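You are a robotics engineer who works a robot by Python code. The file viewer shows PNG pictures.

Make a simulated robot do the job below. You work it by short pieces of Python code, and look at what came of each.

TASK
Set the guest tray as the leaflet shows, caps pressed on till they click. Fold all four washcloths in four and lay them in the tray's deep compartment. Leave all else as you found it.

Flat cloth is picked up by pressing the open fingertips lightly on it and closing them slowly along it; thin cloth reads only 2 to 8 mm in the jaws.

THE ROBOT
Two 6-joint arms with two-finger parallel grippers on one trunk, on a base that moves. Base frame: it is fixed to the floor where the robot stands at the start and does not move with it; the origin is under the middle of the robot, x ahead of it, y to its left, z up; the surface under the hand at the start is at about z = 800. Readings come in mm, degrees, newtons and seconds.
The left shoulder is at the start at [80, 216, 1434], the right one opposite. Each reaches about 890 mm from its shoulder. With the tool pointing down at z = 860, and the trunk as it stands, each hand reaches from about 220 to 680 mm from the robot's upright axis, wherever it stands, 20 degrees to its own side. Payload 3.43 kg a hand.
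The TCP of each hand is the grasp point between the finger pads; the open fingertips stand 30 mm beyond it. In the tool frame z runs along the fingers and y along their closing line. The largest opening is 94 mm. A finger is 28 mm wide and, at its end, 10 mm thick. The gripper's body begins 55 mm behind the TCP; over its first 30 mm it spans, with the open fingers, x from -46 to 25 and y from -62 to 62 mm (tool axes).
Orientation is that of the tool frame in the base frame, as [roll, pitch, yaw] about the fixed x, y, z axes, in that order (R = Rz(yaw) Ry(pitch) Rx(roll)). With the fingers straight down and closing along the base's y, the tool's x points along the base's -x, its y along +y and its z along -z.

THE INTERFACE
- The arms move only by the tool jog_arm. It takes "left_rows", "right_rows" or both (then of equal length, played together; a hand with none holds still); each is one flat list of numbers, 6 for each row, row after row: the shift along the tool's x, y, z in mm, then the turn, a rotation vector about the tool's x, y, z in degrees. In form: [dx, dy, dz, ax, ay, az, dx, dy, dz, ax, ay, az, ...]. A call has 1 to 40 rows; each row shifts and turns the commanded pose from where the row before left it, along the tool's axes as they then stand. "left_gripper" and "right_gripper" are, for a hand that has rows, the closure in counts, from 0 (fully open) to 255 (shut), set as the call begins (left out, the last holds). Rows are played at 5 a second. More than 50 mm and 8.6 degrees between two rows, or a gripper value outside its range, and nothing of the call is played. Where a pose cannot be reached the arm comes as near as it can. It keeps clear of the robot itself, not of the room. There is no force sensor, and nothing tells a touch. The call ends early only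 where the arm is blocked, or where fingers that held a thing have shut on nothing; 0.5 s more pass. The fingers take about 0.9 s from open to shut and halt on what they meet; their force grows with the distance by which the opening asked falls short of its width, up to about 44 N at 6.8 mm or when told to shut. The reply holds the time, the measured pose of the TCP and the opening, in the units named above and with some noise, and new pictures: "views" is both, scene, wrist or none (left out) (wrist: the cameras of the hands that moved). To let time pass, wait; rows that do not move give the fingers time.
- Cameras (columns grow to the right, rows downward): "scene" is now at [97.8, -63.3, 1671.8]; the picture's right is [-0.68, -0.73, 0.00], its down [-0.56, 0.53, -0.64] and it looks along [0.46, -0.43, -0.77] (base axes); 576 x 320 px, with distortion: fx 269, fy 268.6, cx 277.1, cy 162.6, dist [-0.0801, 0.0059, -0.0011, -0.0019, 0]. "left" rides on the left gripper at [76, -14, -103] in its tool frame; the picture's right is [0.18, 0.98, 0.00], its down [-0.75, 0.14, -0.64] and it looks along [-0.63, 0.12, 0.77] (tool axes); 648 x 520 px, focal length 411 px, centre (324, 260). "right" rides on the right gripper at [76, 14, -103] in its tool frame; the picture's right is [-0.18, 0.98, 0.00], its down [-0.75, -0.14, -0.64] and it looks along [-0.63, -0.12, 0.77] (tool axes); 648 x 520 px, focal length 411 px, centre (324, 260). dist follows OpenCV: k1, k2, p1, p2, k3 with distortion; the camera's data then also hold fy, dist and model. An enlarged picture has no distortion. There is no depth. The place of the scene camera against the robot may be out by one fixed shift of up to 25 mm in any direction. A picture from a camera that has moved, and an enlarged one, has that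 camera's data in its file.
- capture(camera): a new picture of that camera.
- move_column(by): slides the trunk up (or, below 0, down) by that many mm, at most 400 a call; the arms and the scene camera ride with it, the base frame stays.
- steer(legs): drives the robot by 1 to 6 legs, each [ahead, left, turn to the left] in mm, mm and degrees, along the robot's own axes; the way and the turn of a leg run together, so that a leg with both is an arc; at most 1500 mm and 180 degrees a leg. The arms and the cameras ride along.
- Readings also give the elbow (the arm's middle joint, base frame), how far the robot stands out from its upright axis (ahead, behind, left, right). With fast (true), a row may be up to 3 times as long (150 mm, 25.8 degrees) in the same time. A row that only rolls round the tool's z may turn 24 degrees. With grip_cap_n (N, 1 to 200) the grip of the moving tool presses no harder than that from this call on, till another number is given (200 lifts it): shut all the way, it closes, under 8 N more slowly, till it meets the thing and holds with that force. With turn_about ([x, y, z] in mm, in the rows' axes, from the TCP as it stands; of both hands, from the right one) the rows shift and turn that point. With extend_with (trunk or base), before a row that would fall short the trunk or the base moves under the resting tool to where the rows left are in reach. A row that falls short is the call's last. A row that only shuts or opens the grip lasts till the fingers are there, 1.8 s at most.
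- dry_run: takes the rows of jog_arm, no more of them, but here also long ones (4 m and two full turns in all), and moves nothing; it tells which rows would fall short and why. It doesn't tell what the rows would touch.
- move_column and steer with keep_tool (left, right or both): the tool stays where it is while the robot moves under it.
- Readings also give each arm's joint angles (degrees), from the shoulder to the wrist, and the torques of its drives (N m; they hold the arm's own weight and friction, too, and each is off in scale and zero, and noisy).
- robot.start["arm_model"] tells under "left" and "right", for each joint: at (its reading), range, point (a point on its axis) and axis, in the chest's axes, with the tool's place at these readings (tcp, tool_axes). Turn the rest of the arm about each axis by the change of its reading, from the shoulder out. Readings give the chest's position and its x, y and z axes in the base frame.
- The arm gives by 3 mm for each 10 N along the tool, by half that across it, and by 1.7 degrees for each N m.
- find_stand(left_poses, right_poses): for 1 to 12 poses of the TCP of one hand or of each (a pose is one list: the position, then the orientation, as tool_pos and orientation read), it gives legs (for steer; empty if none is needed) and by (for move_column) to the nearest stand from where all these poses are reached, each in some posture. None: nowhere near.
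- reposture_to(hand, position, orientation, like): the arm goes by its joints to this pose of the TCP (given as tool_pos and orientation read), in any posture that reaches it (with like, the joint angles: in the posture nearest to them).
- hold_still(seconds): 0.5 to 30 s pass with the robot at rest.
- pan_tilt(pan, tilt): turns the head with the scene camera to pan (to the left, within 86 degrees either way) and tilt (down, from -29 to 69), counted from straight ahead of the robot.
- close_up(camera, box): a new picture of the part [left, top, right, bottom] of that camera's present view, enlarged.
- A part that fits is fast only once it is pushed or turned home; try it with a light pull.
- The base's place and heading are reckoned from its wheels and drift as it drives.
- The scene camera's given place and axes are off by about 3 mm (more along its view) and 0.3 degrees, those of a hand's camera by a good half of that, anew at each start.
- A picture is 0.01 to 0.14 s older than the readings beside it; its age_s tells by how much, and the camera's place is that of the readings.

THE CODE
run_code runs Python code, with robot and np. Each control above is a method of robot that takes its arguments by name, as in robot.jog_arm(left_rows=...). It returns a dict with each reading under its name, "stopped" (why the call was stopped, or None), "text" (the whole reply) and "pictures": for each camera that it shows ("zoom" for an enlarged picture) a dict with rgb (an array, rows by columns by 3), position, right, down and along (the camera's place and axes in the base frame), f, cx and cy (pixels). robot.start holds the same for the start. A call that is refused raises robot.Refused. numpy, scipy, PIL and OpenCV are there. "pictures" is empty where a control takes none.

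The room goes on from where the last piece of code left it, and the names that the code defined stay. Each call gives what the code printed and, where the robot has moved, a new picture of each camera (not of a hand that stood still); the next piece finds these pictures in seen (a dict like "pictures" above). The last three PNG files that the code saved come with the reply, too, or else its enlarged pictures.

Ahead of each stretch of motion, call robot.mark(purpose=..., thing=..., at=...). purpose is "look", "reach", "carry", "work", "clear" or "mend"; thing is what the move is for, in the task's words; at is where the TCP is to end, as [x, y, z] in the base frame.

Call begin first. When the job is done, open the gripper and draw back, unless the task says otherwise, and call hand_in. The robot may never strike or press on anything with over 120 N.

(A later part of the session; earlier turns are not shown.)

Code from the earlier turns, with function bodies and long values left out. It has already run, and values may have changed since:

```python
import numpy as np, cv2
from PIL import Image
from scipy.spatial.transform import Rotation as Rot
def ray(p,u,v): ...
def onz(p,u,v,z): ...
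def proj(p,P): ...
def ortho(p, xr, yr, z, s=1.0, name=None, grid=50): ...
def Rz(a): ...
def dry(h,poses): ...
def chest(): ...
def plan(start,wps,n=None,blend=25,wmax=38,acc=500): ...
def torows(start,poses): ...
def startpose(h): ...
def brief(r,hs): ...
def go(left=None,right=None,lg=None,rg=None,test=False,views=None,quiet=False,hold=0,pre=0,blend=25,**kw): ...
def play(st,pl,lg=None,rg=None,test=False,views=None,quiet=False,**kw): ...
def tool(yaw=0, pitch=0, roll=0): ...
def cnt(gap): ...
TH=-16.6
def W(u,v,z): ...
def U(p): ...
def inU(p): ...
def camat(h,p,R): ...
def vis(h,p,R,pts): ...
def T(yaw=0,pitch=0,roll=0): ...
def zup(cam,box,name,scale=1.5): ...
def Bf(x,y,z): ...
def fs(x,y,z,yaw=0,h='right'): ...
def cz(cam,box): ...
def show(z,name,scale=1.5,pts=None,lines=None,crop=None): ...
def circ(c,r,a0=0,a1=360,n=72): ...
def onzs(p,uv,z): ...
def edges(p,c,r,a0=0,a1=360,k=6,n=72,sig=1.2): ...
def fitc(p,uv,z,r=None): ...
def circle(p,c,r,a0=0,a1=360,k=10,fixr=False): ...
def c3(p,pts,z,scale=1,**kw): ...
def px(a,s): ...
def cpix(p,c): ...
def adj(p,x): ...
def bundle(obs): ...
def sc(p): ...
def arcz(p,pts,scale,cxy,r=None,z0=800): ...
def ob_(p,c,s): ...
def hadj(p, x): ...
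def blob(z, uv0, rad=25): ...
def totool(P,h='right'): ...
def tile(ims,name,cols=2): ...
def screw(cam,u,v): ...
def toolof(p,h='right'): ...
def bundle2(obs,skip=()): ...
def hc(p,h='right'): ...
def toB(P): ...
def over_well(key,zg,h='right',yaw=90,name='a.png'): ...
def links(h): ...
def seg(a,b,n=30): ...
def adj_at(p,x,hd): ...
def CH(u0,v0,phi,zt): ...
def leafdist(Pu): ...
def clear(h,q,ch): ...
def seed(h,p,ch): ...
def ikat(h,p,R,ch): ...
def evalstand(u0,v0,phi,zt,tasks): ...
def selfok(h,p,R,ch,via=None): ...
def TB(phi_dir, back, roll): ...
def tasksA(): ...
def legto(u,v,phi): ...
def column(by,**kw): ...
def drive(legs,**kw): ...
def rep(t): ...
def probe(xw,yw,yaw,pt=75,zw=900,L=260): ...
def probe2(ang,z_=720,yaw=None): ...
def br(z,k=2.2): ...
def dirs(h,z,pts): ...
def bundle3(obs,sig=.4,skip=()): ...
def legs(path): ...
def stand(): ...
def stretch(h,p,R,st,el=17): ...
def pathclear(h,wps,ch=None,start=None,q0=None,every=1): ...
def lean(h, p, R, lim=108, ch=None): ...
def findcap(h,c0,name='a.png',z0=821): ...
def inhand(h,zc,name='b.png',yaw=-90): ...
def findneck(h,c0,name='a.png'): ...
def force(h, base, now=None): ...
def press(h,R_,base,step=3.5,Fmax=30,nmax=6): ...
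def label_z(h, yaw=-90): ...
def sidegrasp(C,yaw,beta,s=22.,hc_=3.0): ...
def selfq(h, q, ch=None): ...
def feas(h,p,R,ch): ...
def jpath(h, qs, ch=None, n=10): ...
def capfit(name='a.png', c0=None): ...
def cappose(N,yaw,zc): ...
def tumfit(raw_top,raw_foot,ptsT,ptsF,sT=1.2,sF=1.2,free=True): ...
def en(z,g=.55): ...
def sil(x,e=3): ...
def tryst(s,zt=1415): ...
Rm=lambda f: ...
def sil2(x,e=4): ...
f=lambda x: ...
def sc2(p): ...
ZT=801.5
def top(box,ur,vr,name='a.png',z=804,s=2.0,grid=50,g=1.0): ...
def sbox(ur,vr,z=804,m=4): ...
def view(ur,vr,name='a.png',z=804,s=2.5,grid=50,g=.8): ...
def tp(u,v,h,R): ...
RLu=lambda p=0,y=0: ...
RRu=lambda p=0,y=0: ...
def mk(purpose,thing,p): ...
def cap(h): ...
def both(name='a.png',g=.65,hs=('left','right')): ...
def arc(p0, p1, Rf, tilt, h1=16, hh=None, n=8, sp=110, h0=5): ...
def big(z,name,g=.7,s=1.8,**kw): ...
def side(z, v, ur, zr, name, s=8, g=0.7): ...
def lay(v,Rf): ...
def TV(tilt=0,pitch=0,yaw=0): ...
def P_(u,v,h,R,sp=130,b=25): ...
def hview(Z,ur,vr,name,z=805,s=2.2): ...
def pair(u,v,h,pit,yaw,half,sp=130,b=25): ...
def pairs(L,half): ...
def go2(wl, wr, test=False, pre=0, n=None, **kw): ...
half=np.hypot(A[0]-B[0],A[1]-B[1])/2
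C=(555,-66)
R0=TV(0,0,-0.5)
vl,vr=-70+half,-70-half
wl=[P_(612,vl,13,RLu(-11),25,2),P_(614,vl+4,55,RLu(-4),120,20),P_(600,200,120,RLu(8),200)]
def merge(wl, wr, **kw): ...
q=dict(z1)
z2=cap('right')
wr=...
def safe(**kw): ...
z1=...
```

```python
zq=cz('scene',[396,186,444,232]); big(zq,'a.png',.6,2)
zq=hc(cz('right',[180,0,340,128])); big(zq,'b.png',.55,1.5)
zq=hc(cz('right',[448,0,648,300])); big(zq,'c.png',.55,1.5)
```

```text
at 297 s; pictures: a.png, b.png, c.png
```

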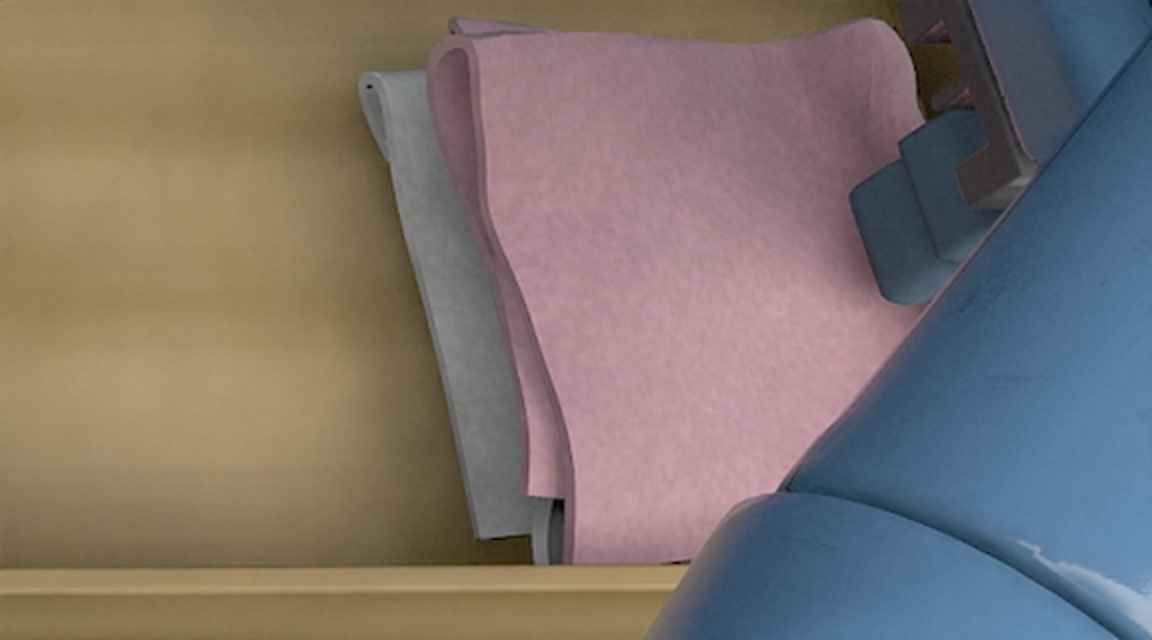

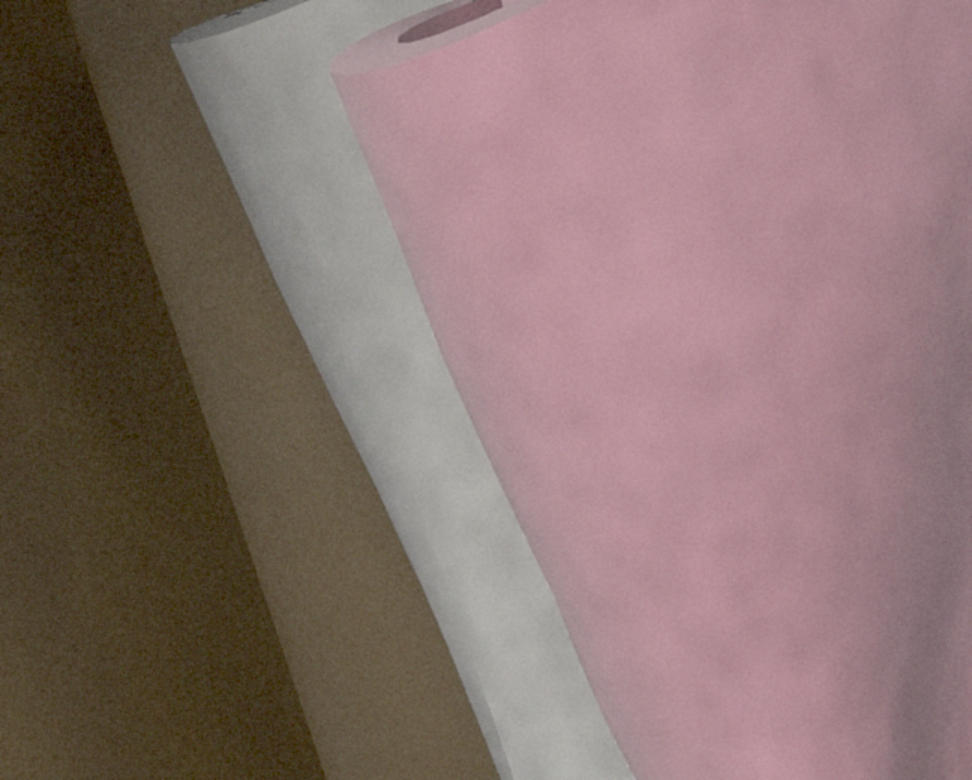

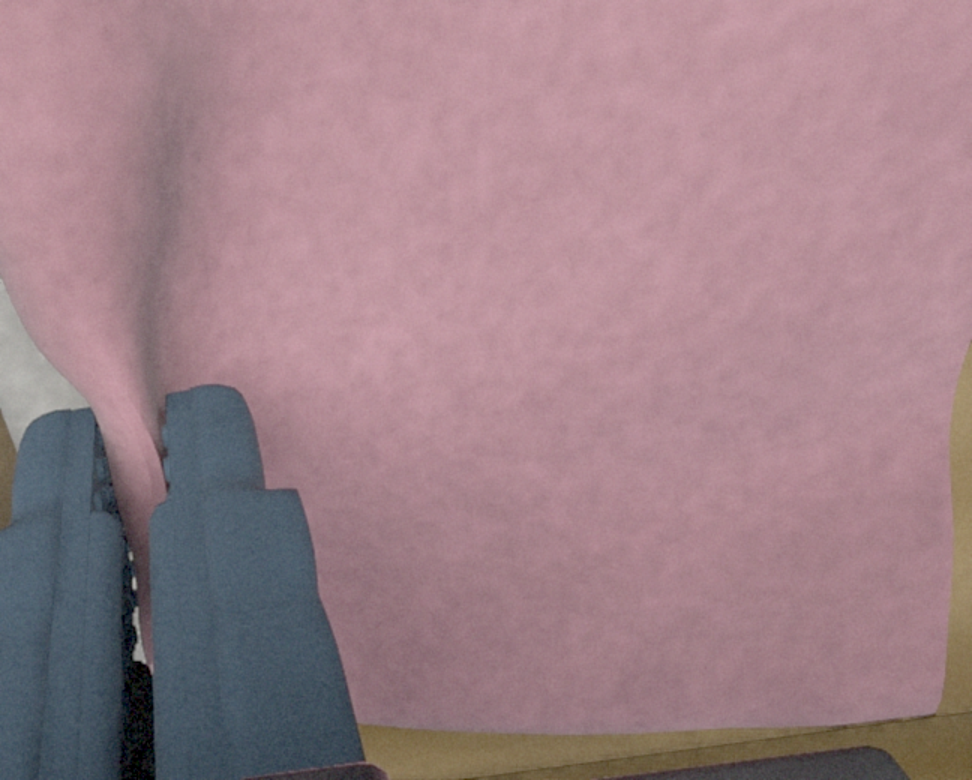

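```python
Rl=Rz(TH)@Rot.from_euler('x',-36,degrees=True).as_matrix()@Rz(-TH)@RLu(0)
pl_=W(500,-215,ZT+150)
wl=[(pl_,Rl,220)]
print(feas('left',pl_,Rl,chest()))
if safe(left=wl):
    mk('look','white washcloth under the pink one',pl_)
    go(left=wl,quiet=True)
    z=cap('left'); uv=proj(z,np.array([W(a,b,c) for a in (405,600) for b in (-420,-500) for c in (805,865)])); lo=uv.min(0).clip(0); hi=uv.max(0); print(lo,hi)
    zq=hc(cz('left',[*lo,*hi]),'left'); q=dict(zq); q['rgb']=zq['rgb'][::-1,::-1].copy(); big(q,'a.png',.6,1.8)
```

```text
[-44, 13, 0, 93, 26, -80, -45]
[188.16646916 127.08995604] [418.37342471 249.93197363]
at 299 s; pictures: scene, left, a.png
```

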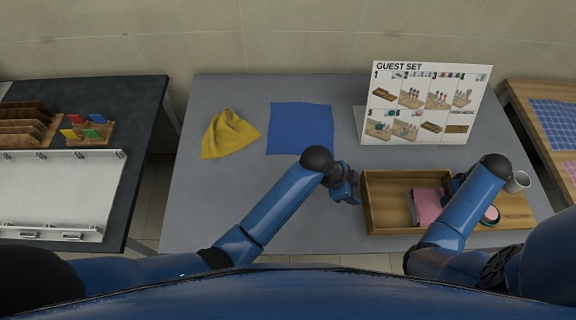

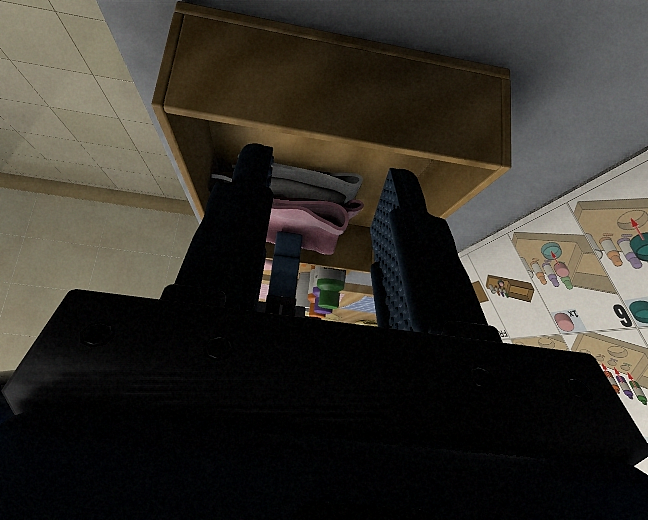

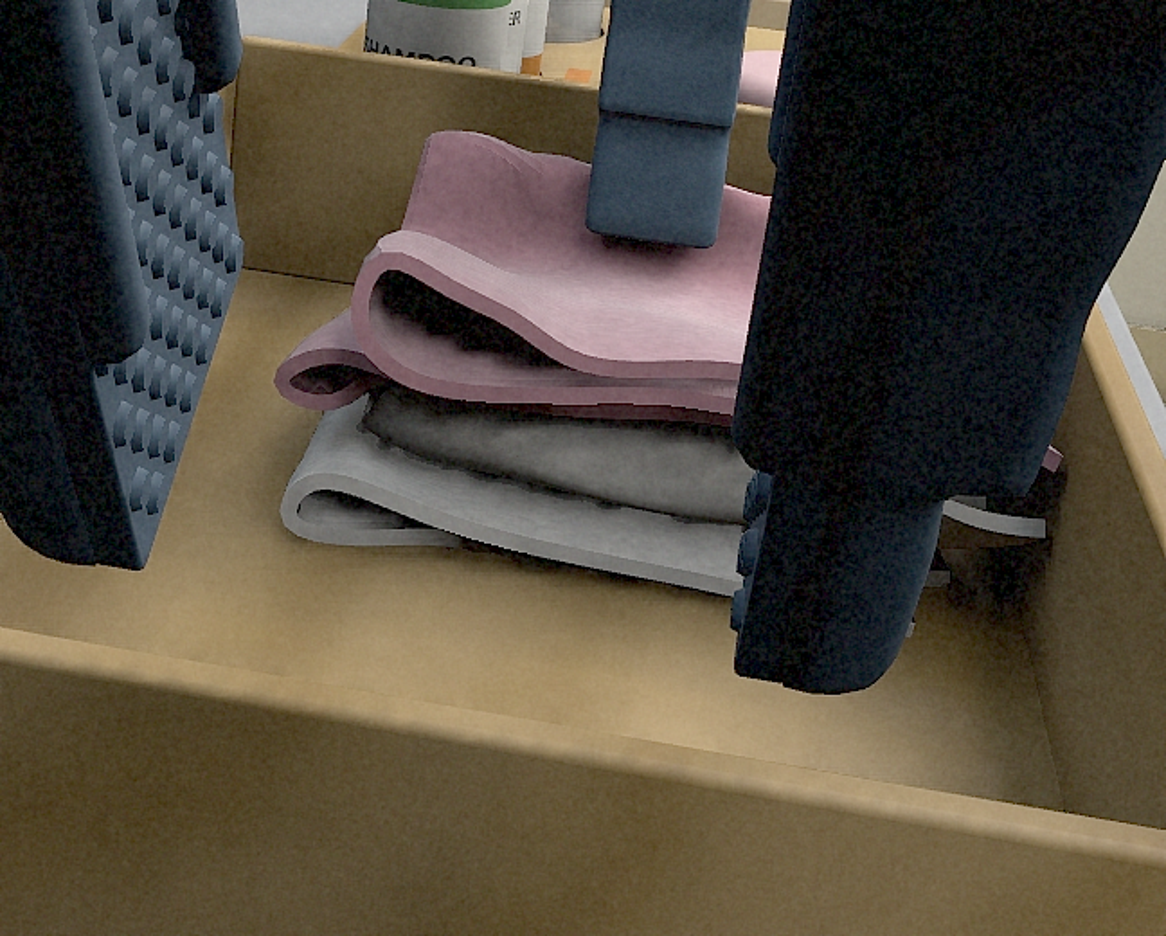

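```python
wr=[P_(497,-505,100,TV(-3,3),80,20),P_(497,-490,172,TV(-14,10),90)]
if safe(right=wr):
    mk('mend','white washcloth',wr[-1][0])
    go(right=wr)
    zq=hc(cz('left',[180,120,430,300]),'left'); q=dict(zq); q['rgb']=zq['rgb'][::-1,::-1].copy(); big(q,'a.png',.6,1.8)
    zq=cz('scene',[385,165,470,240]); big(zq,'b.png',.7,2)
```

```text
t=301.6 stopped=None
 right: [332.7, -603.0, 998.9] [-165.6, 9.8, 165.8] gap 7.7 q [38.0, 1.9, 0.0, 120.9, -5.0, -106.0, -41.0]
   tq [0.24, 13.81, -0.25, 6.1, -0.06, 0.4, 0.09] err [-1.   1.1 -0.1] [-0.2 -0.1 -0.1]
 right joints allow a turn about the tool's z of: [210.0, -130.0]
 chest [100.5, -43.0, 1414.9]
at 302 s; pictures: scene, right, a.png, b.png
```

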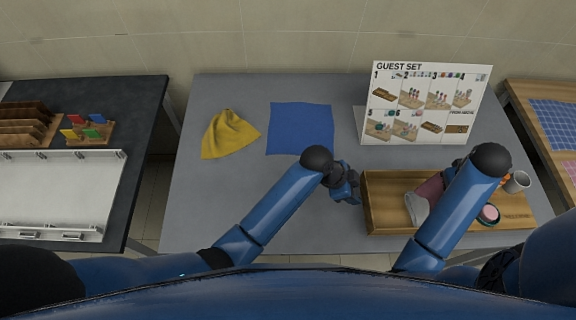

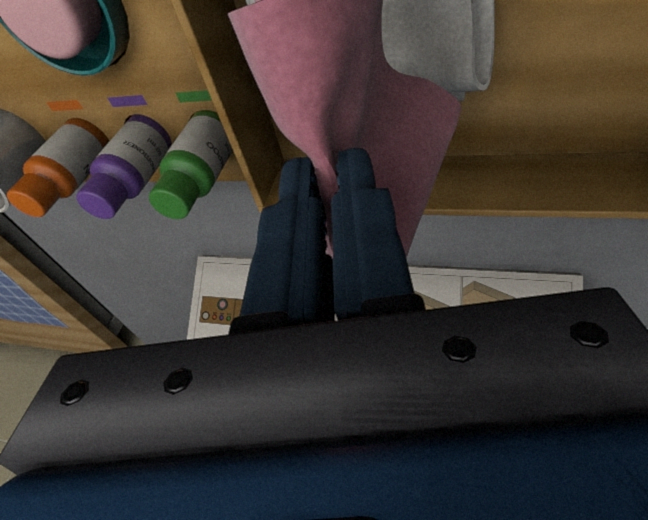

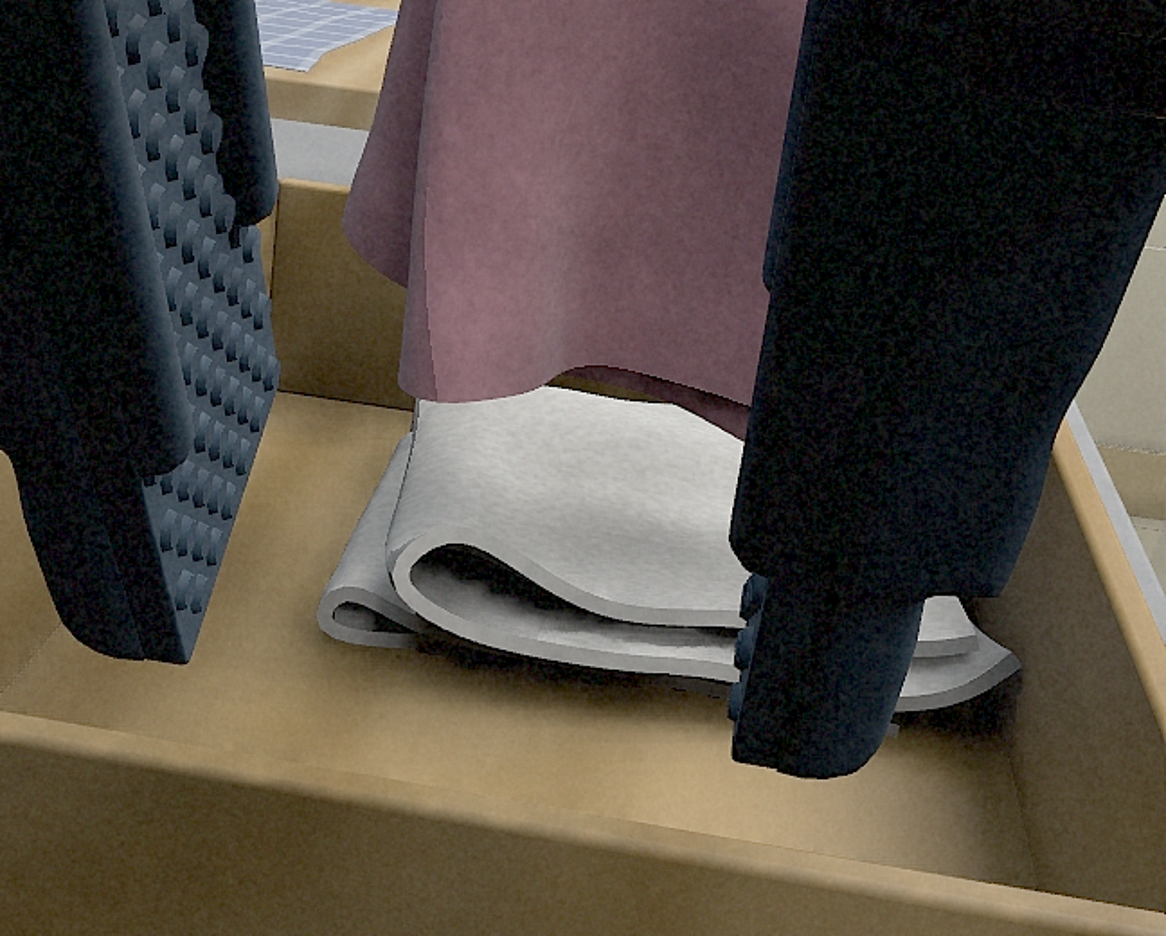

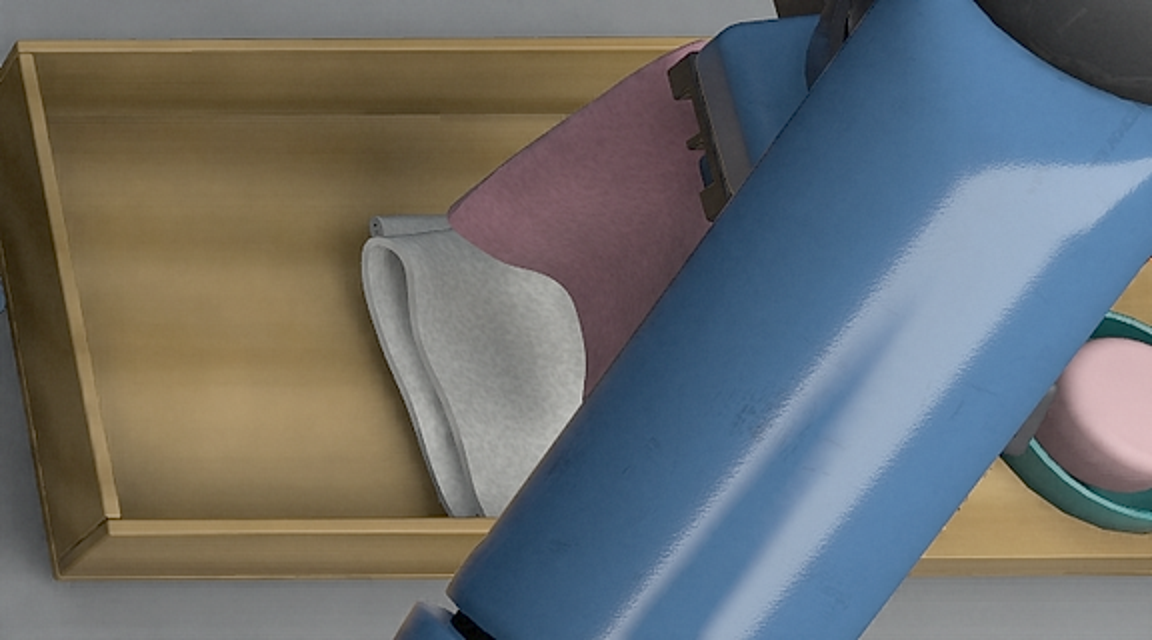

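```python
zL=cap('left'); zR=cap('right'); zS=sc2(zq); zSide=hc(cz('left',[180,120,430,300]),'left')
def flip(x,y,s=1.8): return (648-1-x/s,520-1-y/s)
def tri2(obs):
    A=np.zeros((3,3)); b=np.zeros(3)
    for p,(x,y) in obs:
        w=ray(p,x,y); w=w/np.linalg.norm(w); M=np.eye(3)-np.outer(w,w); A+=M; b+=M@p['position']
    X=np.linalg.solve(A,b); return (U(X)-[0,0,ZT]).round(1),[np.round(proj(p,X)-uv,1) for p,uv in obs]
print('pink left far corner',tri2([(zR,(462,103)),(zS,(448/2,214/2)),(zSide,flip(402,390))]))
print('white top tube',tri2([(zS,(385/2,240/2)),(zSide,flip(440,535))]))
print('white 2nd layer near corner',tri2([(zS,(455/2,516/2)),(zSide,flip(1020,662))]))
for h in (55,65,75): print(U(onz(zSide,*flip(345,220),ZT+h)).round())
big(zR,'a.png',.6,1.5)
```

```text
pink left far corner (array([ 534.9, -445.2,   63. ]), [array([-5.3, 10.4]), array([-4.8, -1.4]), array([-16.8,  -6.7])])
white top tube (array([ 530.3, -432.6,   41.5]), [array([-0.,  2.]), array([3.7, 2.5])])
white 2nd layer near corner (array([ 420.2, -432.8,   35.9]), [array([-1.5,  4.3]), array([8.2, 7. ])])
[ 588. -605.  856.]
[ 580. -568.  866.]
[ 573. -530.  876.]
at 304 s; pictures: a.png
```

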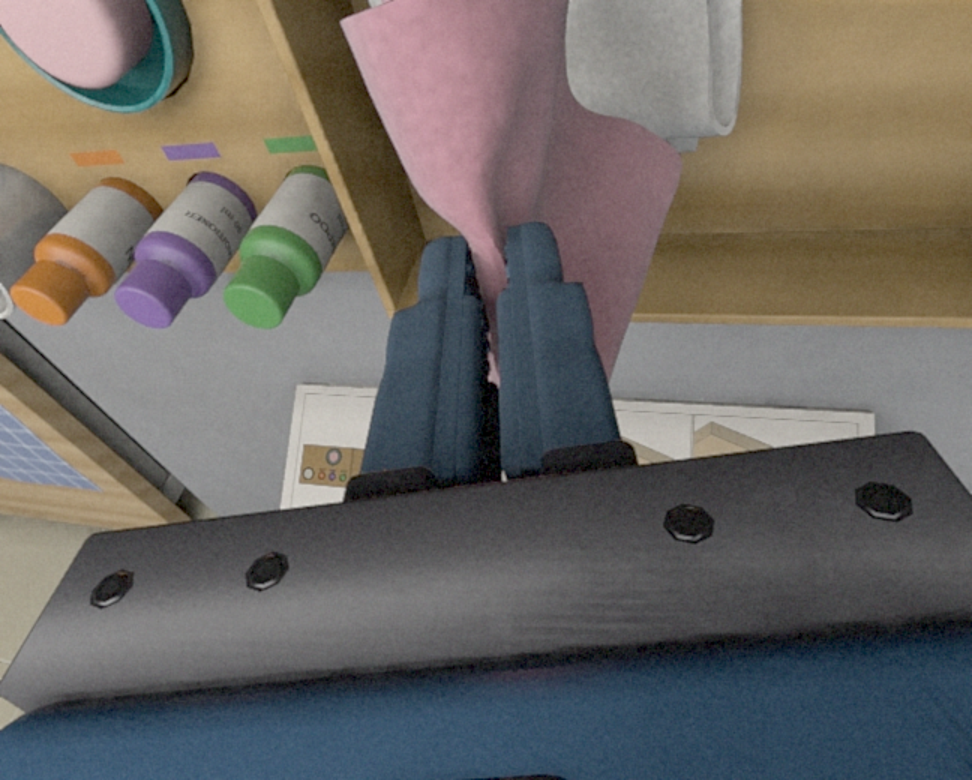

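```python
def tr(s,zt,P):
    ch=CH(*s,zt); print(s,zt,[('.' if feas(h,tp(*p,R),R,ch) else 'X') for h,p,R in P])
PB=[('left',(832,8,2),RLu()),('right',(822,-205,2),RRu()),('left',(600,8,138),RLu(14)),('right',(600,-205,138),RRu(14)),('left',(730,8,8),RLu(-12)),('right',(730,-205,8),RRu(-12)),('right',(675,-100,5),TV()),
    ('right',(520,-195,133),TV(0,10)),('right',(497,-296,106),TV(5,5)),('right',(497,-420,50),TV(0,0)),('right',(497,-556,50),TV(0,0))]
for s in [(215,-90,0),(215,-140,0),(240,-140,0),(215,-170,5),(200,-130,0),(215,-130,-10)]:
    for zt in (1415,1380): tr(s,zt,PB)
```

```text
(215, -90, 0) 1415 ['.', 'X', '.', 'X', '.', 'X', 'X', 'X', '.', 'X', '.']
(215, -90, 0) 1380 ['.', 'X', '.', 'X', '.', 'X', 'X', 'X', '.', 'X', '.']
(215, -140, 0) 1415 ['.', 'X', '.', 'X', '.', 'X', 'X', 'X', '.', '.', '.']
(215, -140, 0) 1380 ['.', 'X', '.', 'X', '.', 'X', 'X', 'X', '.', '.', '.']
(240, -140, 0) 1415 ['.', 'X', '.', 'X', '.', 'X', 'X', 'X', '.', 'X', 'X']
(240, -140, 0) 1380 ['.', 'X', '.', 'X', '.', 'X', 'X', 'X', '.', 'X', '.']
(215, -170, 5) 1415 ['.', 'X', '.', 'X', '.', 'X', 'X', 'X', '.', '.', 'X']
(215, -170, 5) 1380 ['.', 'X', '.', 'X', '.', 'X', 'X', 'X', '.', '.', 'X']
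(200, -130, 0) 1415 ['.', 'X', '.', 'X', '.', 'X', 'X', 'X', '.', '.', '.']
(200, -130, 0) 1380 ['.', 'X', '.', 'X', '.', 'X', 'X', 'X', '.', '.', '.']
(215, -130, -10) 1415 ['.', 'X', '.', 'X', '.', 'X', 'X', 'X', '.', '.', '.']
(215, -130, -10) 1380 ['.', 'X', '.', 'X', '.', 'X', 'X', 'X', 'X', '.', '.']
at 304 s; pictures: scene
```

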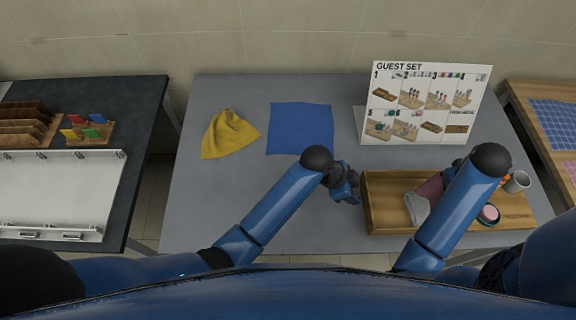

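```python
wl=[P_(590,160,120,RLu(8),220)]
wr=[P_(497,-508,152,TV(-26,4),70,12),P_(497,-465,124,TV(-30,0),90),P_(497,-420,104,TV(-26,0),90),P_(497,-372,68,TV(-15,0),90),P_(497,-334,28,TV(0,0),70)]
merge(wl,wr,test=True)
mk('carry','pink washcloth',wr[-1][0])
merge(wl,wr)
z1=cap('right'); big(z1,'b.png',.6,1.5); zq=cz('scene',[355,165,470,240]); big(zq,'a.png',.7,2)
```

```text
left: err 0.0 qmin [ -43.    4.    0.   94.   -1. -106.  -84.] qmax [ -7.  12.   0. 109.  25. -81. -46.] elbow min z [ 293.  107. 1057.]
right: err 0.0 qmin [  16.   -5.    0.  103.  -28. -105.  -41.] qmax [ 37.   2.   0. 120.   0. -97. -18.] elbow min z [ 118. -274. 1051.]
16 rows; every row is in reach
t=308.0 stopped=None
 left: [606.1, -13.5, 948.4] [172.0, -0.1, 73.1] gap 40.3 q [-7.0, 4.5, 0.0, 109.4, -1.0, -105.9, -83.9]
   tq [-1.48, 13.85, 0.27, 5.29, -0.06, 0.03, -0.07] err [-1.5  0.7  0.5] [ 0.1 -0.  -0.3]
 right: [380.1, -461.2, 855.9] [-180.0, 0.1, 163.2] gap 7.0 q [19.3, -5.1, 0.0, 103.6, 0.0, -98.4, -18.9]
   tq [0.52, 9.0, -0.27, 6.32, 0.18, -0.02, 0.07] err [-0.8  0.9 -0.3] [-0.  -0.1 -0.2]
 left joints allow a turn about the tool's z of: [80.0, -250.0]
 right joints allow a turn about the tool's z of: [190.0, -150.0]
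 chest [100.5, -43.0, 1414.9]
at 308 s; pictures: scene, right, left, b.png, a.png
```

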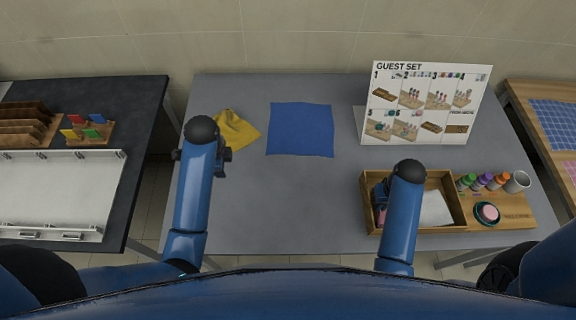

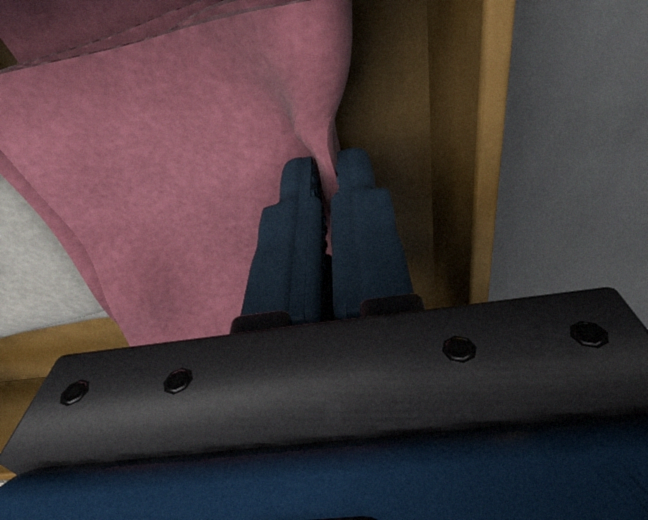

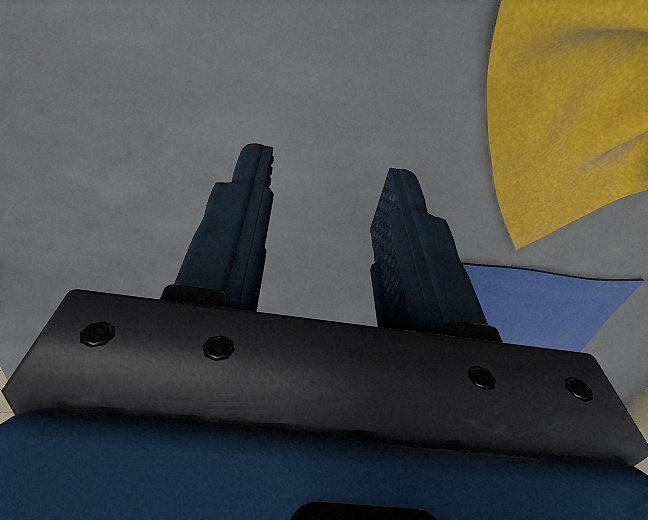

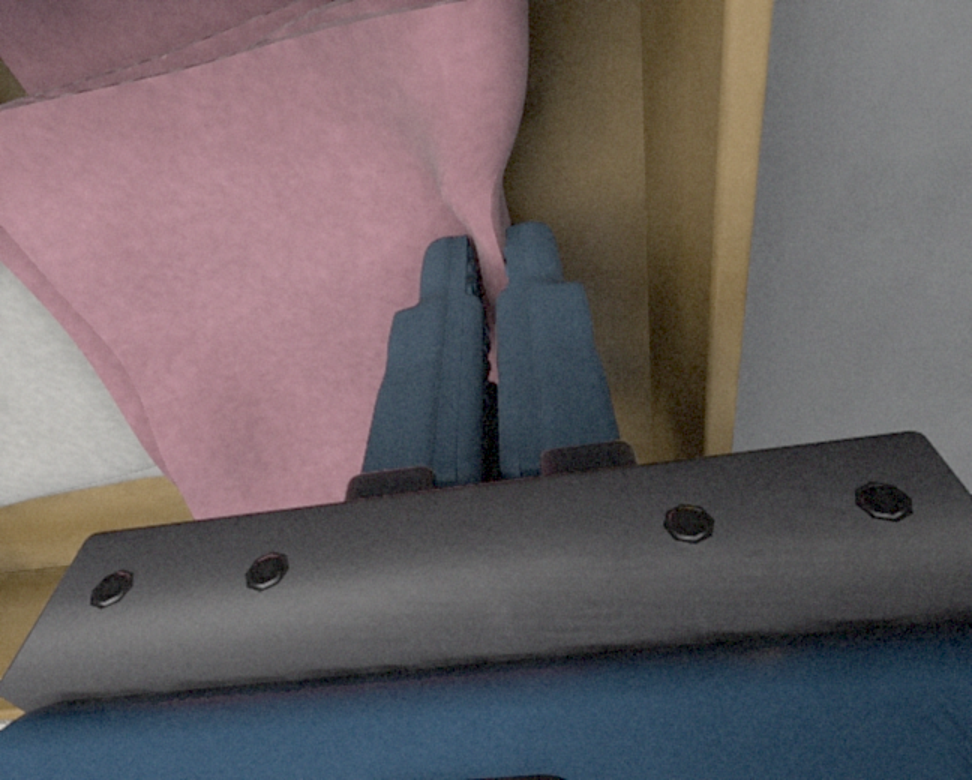

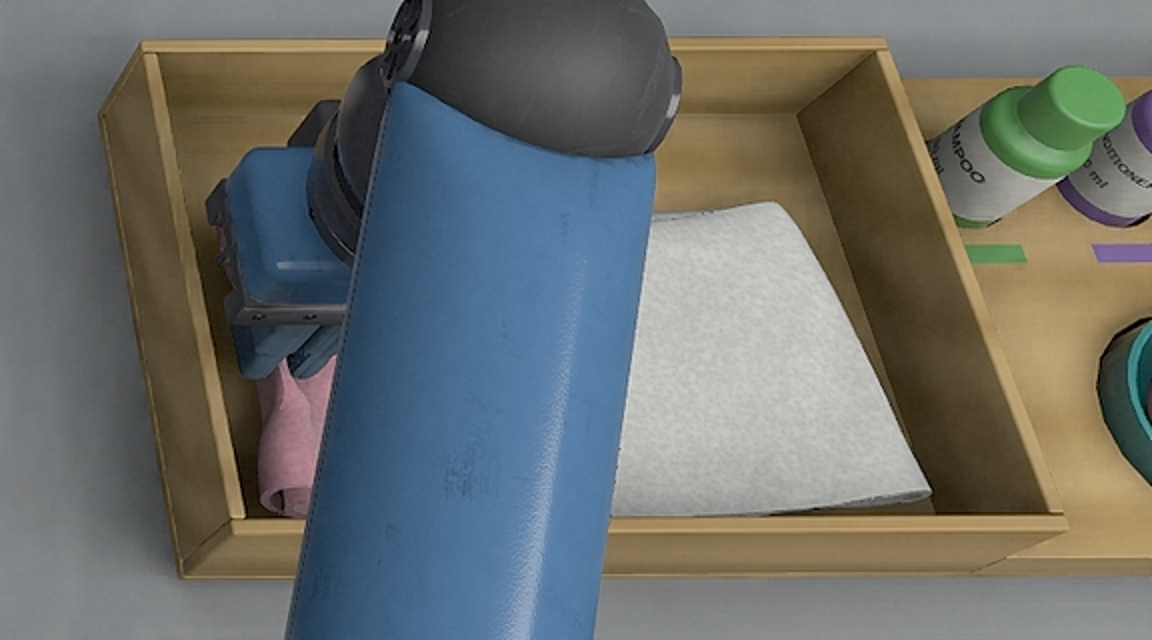

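```python
q=dict(z1); q['rgb']=en(z1,.55); ortho(inU(q),[400,610],[-560,-270],ZT+20,3.5,'a.png',grid=25)
print(U(onz(z1,428,100,807)),U(onz(z1,434,280,807)))
zl_=cap('left'); print(proj(zl_,W(497,-380,830)))
```

```text
[ 478.14528773 -293.91098213  807.        ] [ 568.87539266 -293.42347881  807.        ]
[174.55505604 500.64536071]
at 308 s; pictures: a.png
```

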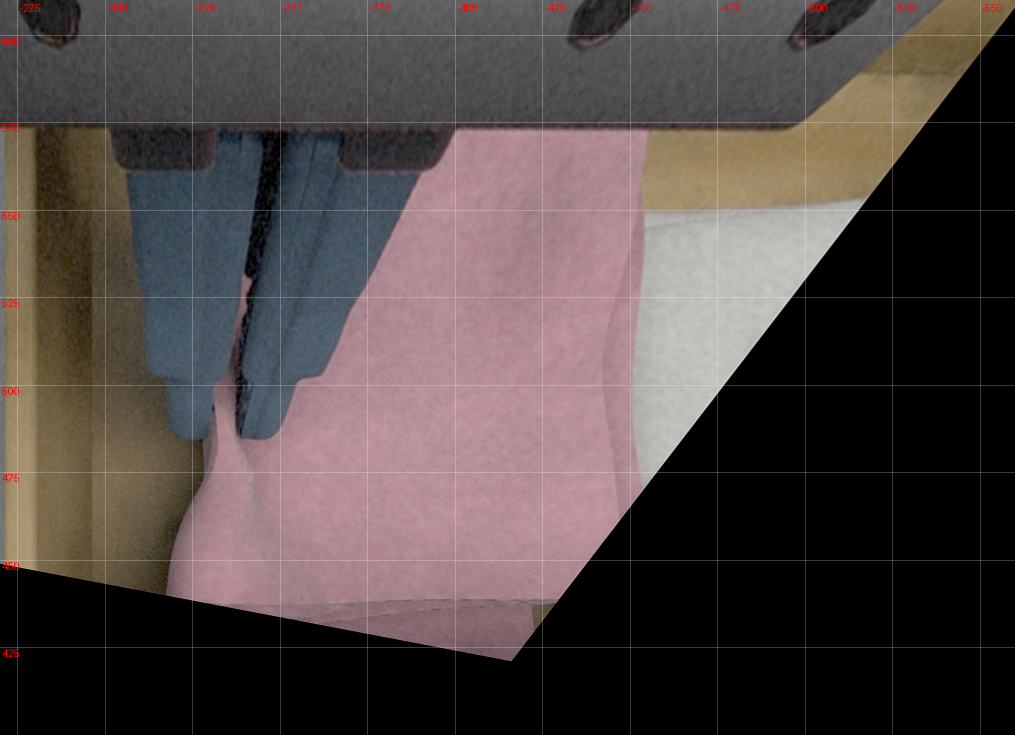

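```python
go(right=[P_(512,-323,23,TV(3),40)],quiet=True)
z1=cap('right')
mk('clear','pink washcloth',tp(560,-230,120,RRu(8)))
go(right=[P_(512,-325,30,TV(3),30,3),P_(512,-327,90,TV(2,2),110,20),P_(560,-215,122,T(45,8),200)],rg=cnt(18),pre=2)
z2=cap('right'); Image.fromarray(np.hstack([en(z1,.6),en(z2,.6)])).save('b.png')
zq=cz('scene',[355,165,470,240]); big(zq,'a.png',.7,2)
```

```text
t=312.7 stopped=None
 right: [471.1, -366.9, 949.0] [-179.9, 8.0, -151.7] gap 18.2 q [1.7, 0.9, 0.0, 113.8, 6.0, -109.0, -44.2]
   tq [-0.01, 13.43, -0.18, 5.99, 0.1, 0.25, 0.14] err [-0.9  0.9 -0.9] [-0.1 -0.  -0.1]
 right joints allow a turn about the tool's z of: [210.0, -120.0]
 chest [100.6, -43.0, 1414.9]
at 313 s; pictures: scene, right, b.png, a.png
```

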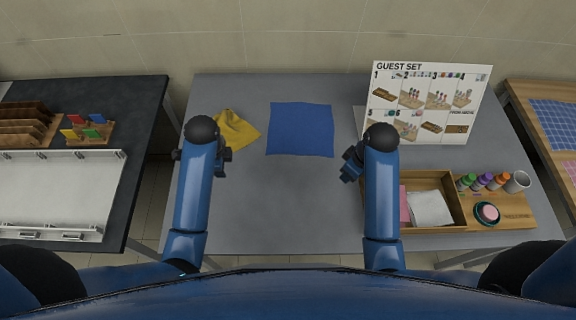

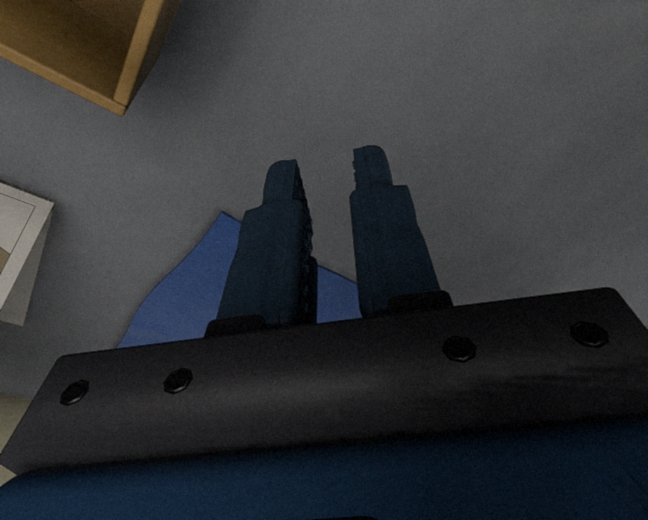

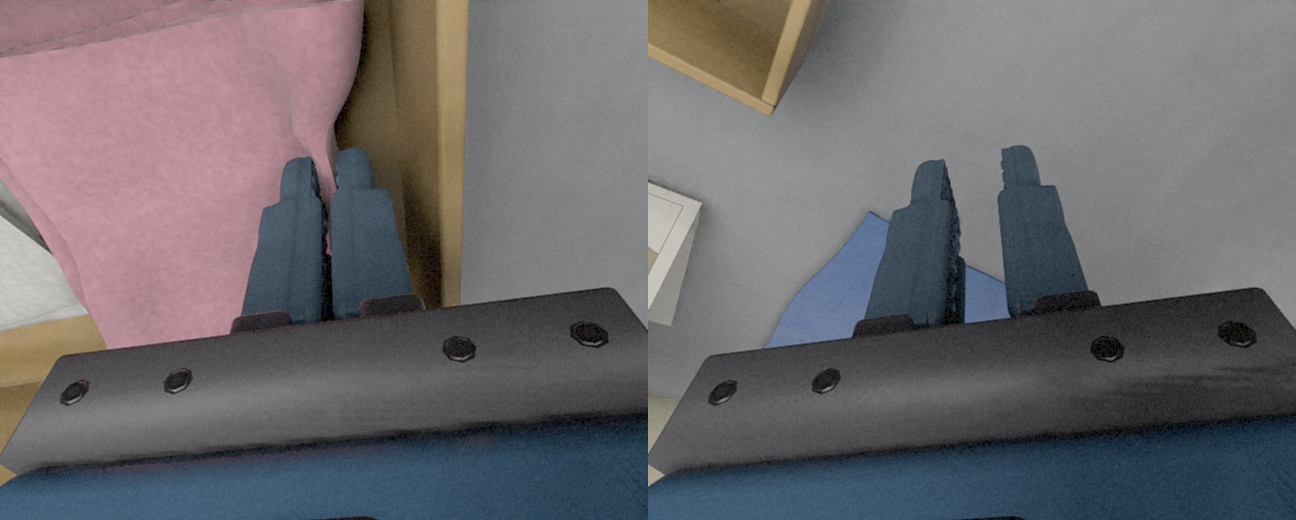

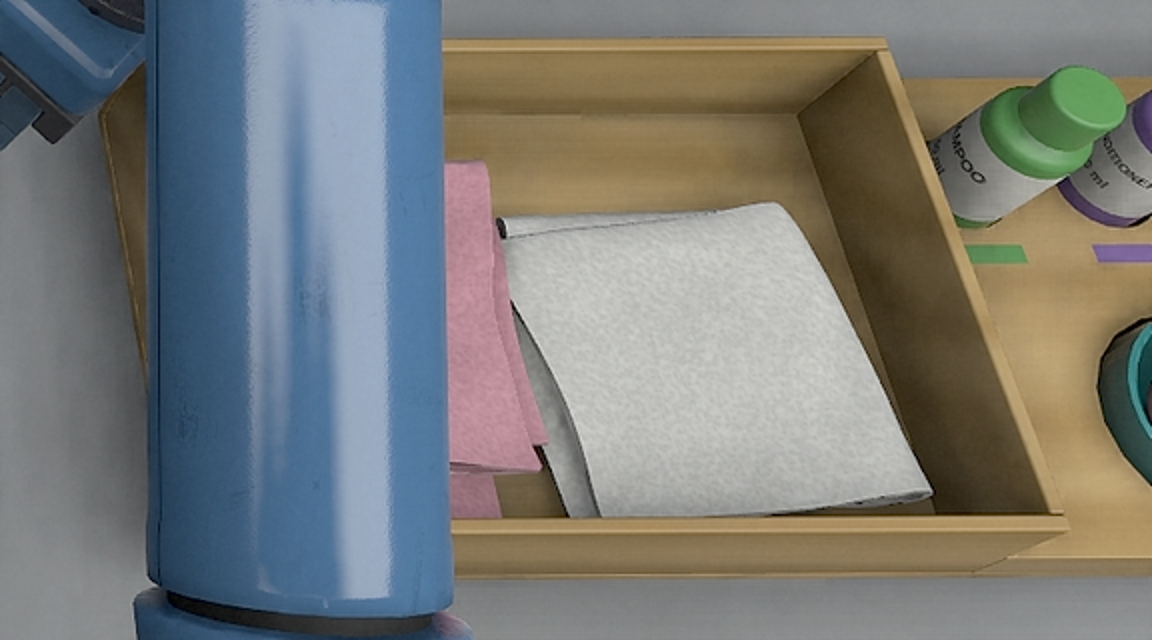

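```python
mk('reach','blue washcloth',tp(825,-205,2,RRu()))
go(right=[P_(600,-72,110,RRu(6),220)],rg=cnt(40),quiet=True)
zq=cz('scene',[355,165,470,240]); big(zq,'a.png',.7,2)
pt=view([390,630],[-620,-270],'b.png',z=825,s=3,g=.7,grid=25)
```

```text
at 315 s; pictures: scene, right, a.png, b.png
```

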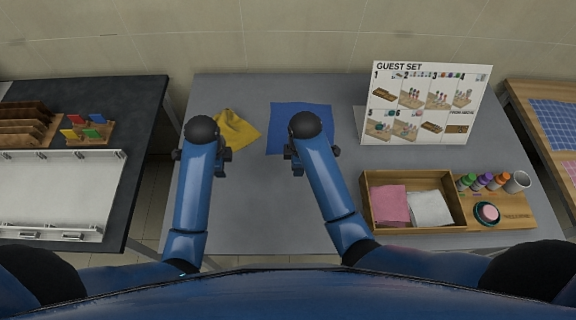

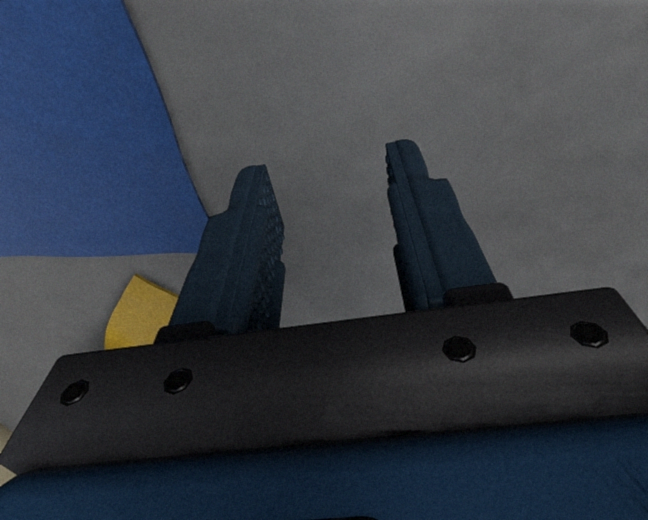

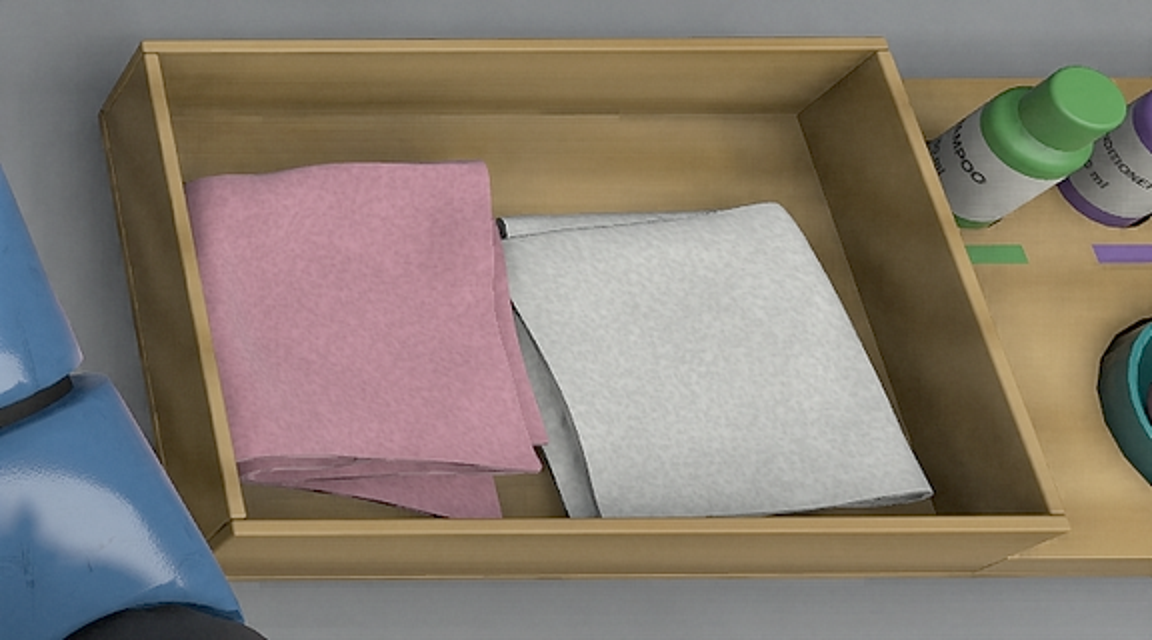

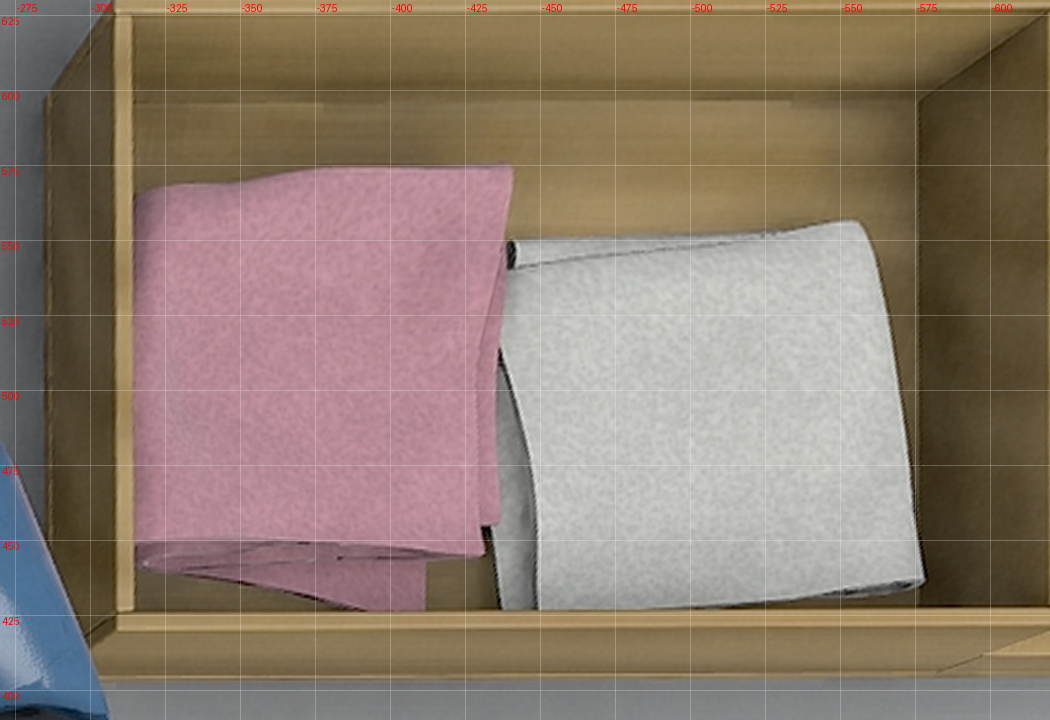

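```python
def fe(h,p,R,ch):
    q,e=ikat(h,p,R,ch)
    if e>.3: return 'r'
    if q[3]<16: return 'e'
    if abs(q[5])>113: return 'w'
    return '.' if (q[3]<95 or selfq(h,q).startswith('ok')) else 'S'
PB=[('left',(832,6,2),RLu()),('right',(822,-203,2),RRu()),('right',(787,72,2),T(26,22)),('left',(706,246,2),T(26,0)),
    ('right',(520,-195,133),TV(0,14)),('right',(505,-296,112),TV(3,10)),('right',(505,-360,85),TV(0,3)),('right',(505,-415,55),TV(0,0)),('right',(497,-470,95),TV(0,4)),('right',(497,-556,50),TV(0,0))]
for s in [(190,-80,0),(190,-110,0),(200,-100,0),(200,-120,0),(180,-100,0),(190,-100,-5),(190,-120,5)]:
    for zt in (1400,1380):
        ch=CH(*s,zt); print(s,zt,''.join(fe(h,tp(*p,R),R,ch) for h,p,R in PB))
```

```text
(190, -80, 0) 1400 ..........
(190, -80, 0) 1380 ........w.
(190, -110, 0) 1400 ..e.......
(190, -110, 0) 1380 ........w.
(200, -100, 0) 1400 ..........
(200, -100, 0) 1380 ........w.
(200, -120, 0) 1400 ..........
(200, -120, 0) 1380 ..........
(180, -100, 0) 1400 r.r.......
(180, -100, 0) 1380 ........w.
(190, -100, -5) 1400 .rr.......
(190, -100, -5) 1380 ..e.....w.
(190, -120, 5) 1400 r.......S.
(190, -120, 5) 1380 ........S.
at 315 s; pictures: scene
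```

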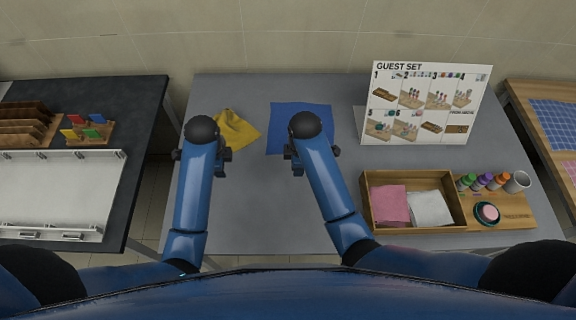

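```python
PB[2]=('right',(787,72,2),T(26,30))
for s in [(200,-110,0),(208,-110,0),(215,-110,0),(208,-100,0),(208,-125,0),(215,-125,0)]:
    ch=CH(*s,1415); print(s,''.join(fe(h,tp(*p,R),R,ch) for h,p,R in PB),[ikat(h,tp(*p,R),R,ch)[0][3].round() for h,p,R in PB[:3]])
```

```text
(200, -110, 0) .......... [np.float64(28.0), np.float64(33.0), np.float64(34.0)]
(208, -110, 0) ........S. [np.float64(35.0), np.float64(38.0), np.float64(38.0)]
(215, -110, 0) ........S. [np.float64(39.0), np.float64(42.0), np.float64(41.0)]
(208, -100, 0) ........S. [np.float64(33.0), np.float64(39.0), np.float64(42.0)]
(208, -125, 0) ........S. [np.float64(36.0), np.float64(36.0), np.float64(31.0)]
(215, -125, 0) ........S. [np.float64(41.0), np.float64(40.0), np.float64(35.0)]
at 315 s; pictures: scene
```

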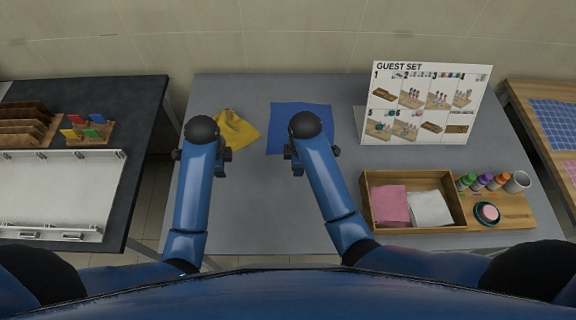

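```python
drive(legs([(198,-110,0)]))
pb=view([660,1000],[-270,70],'a.png')
Z=[cap('left'),cap('right')]; hview(Z,[660,1000],[-260,60],'b.png',s=1.9)
```

```text
drive t 316.7 None at [ 196.  -108.7    0. ] 0.4 stands out [530.0, 380.0, 360.0, 310.0]
at 317 s; pictures: scene, right, left, a.png, t.png, b.png
```

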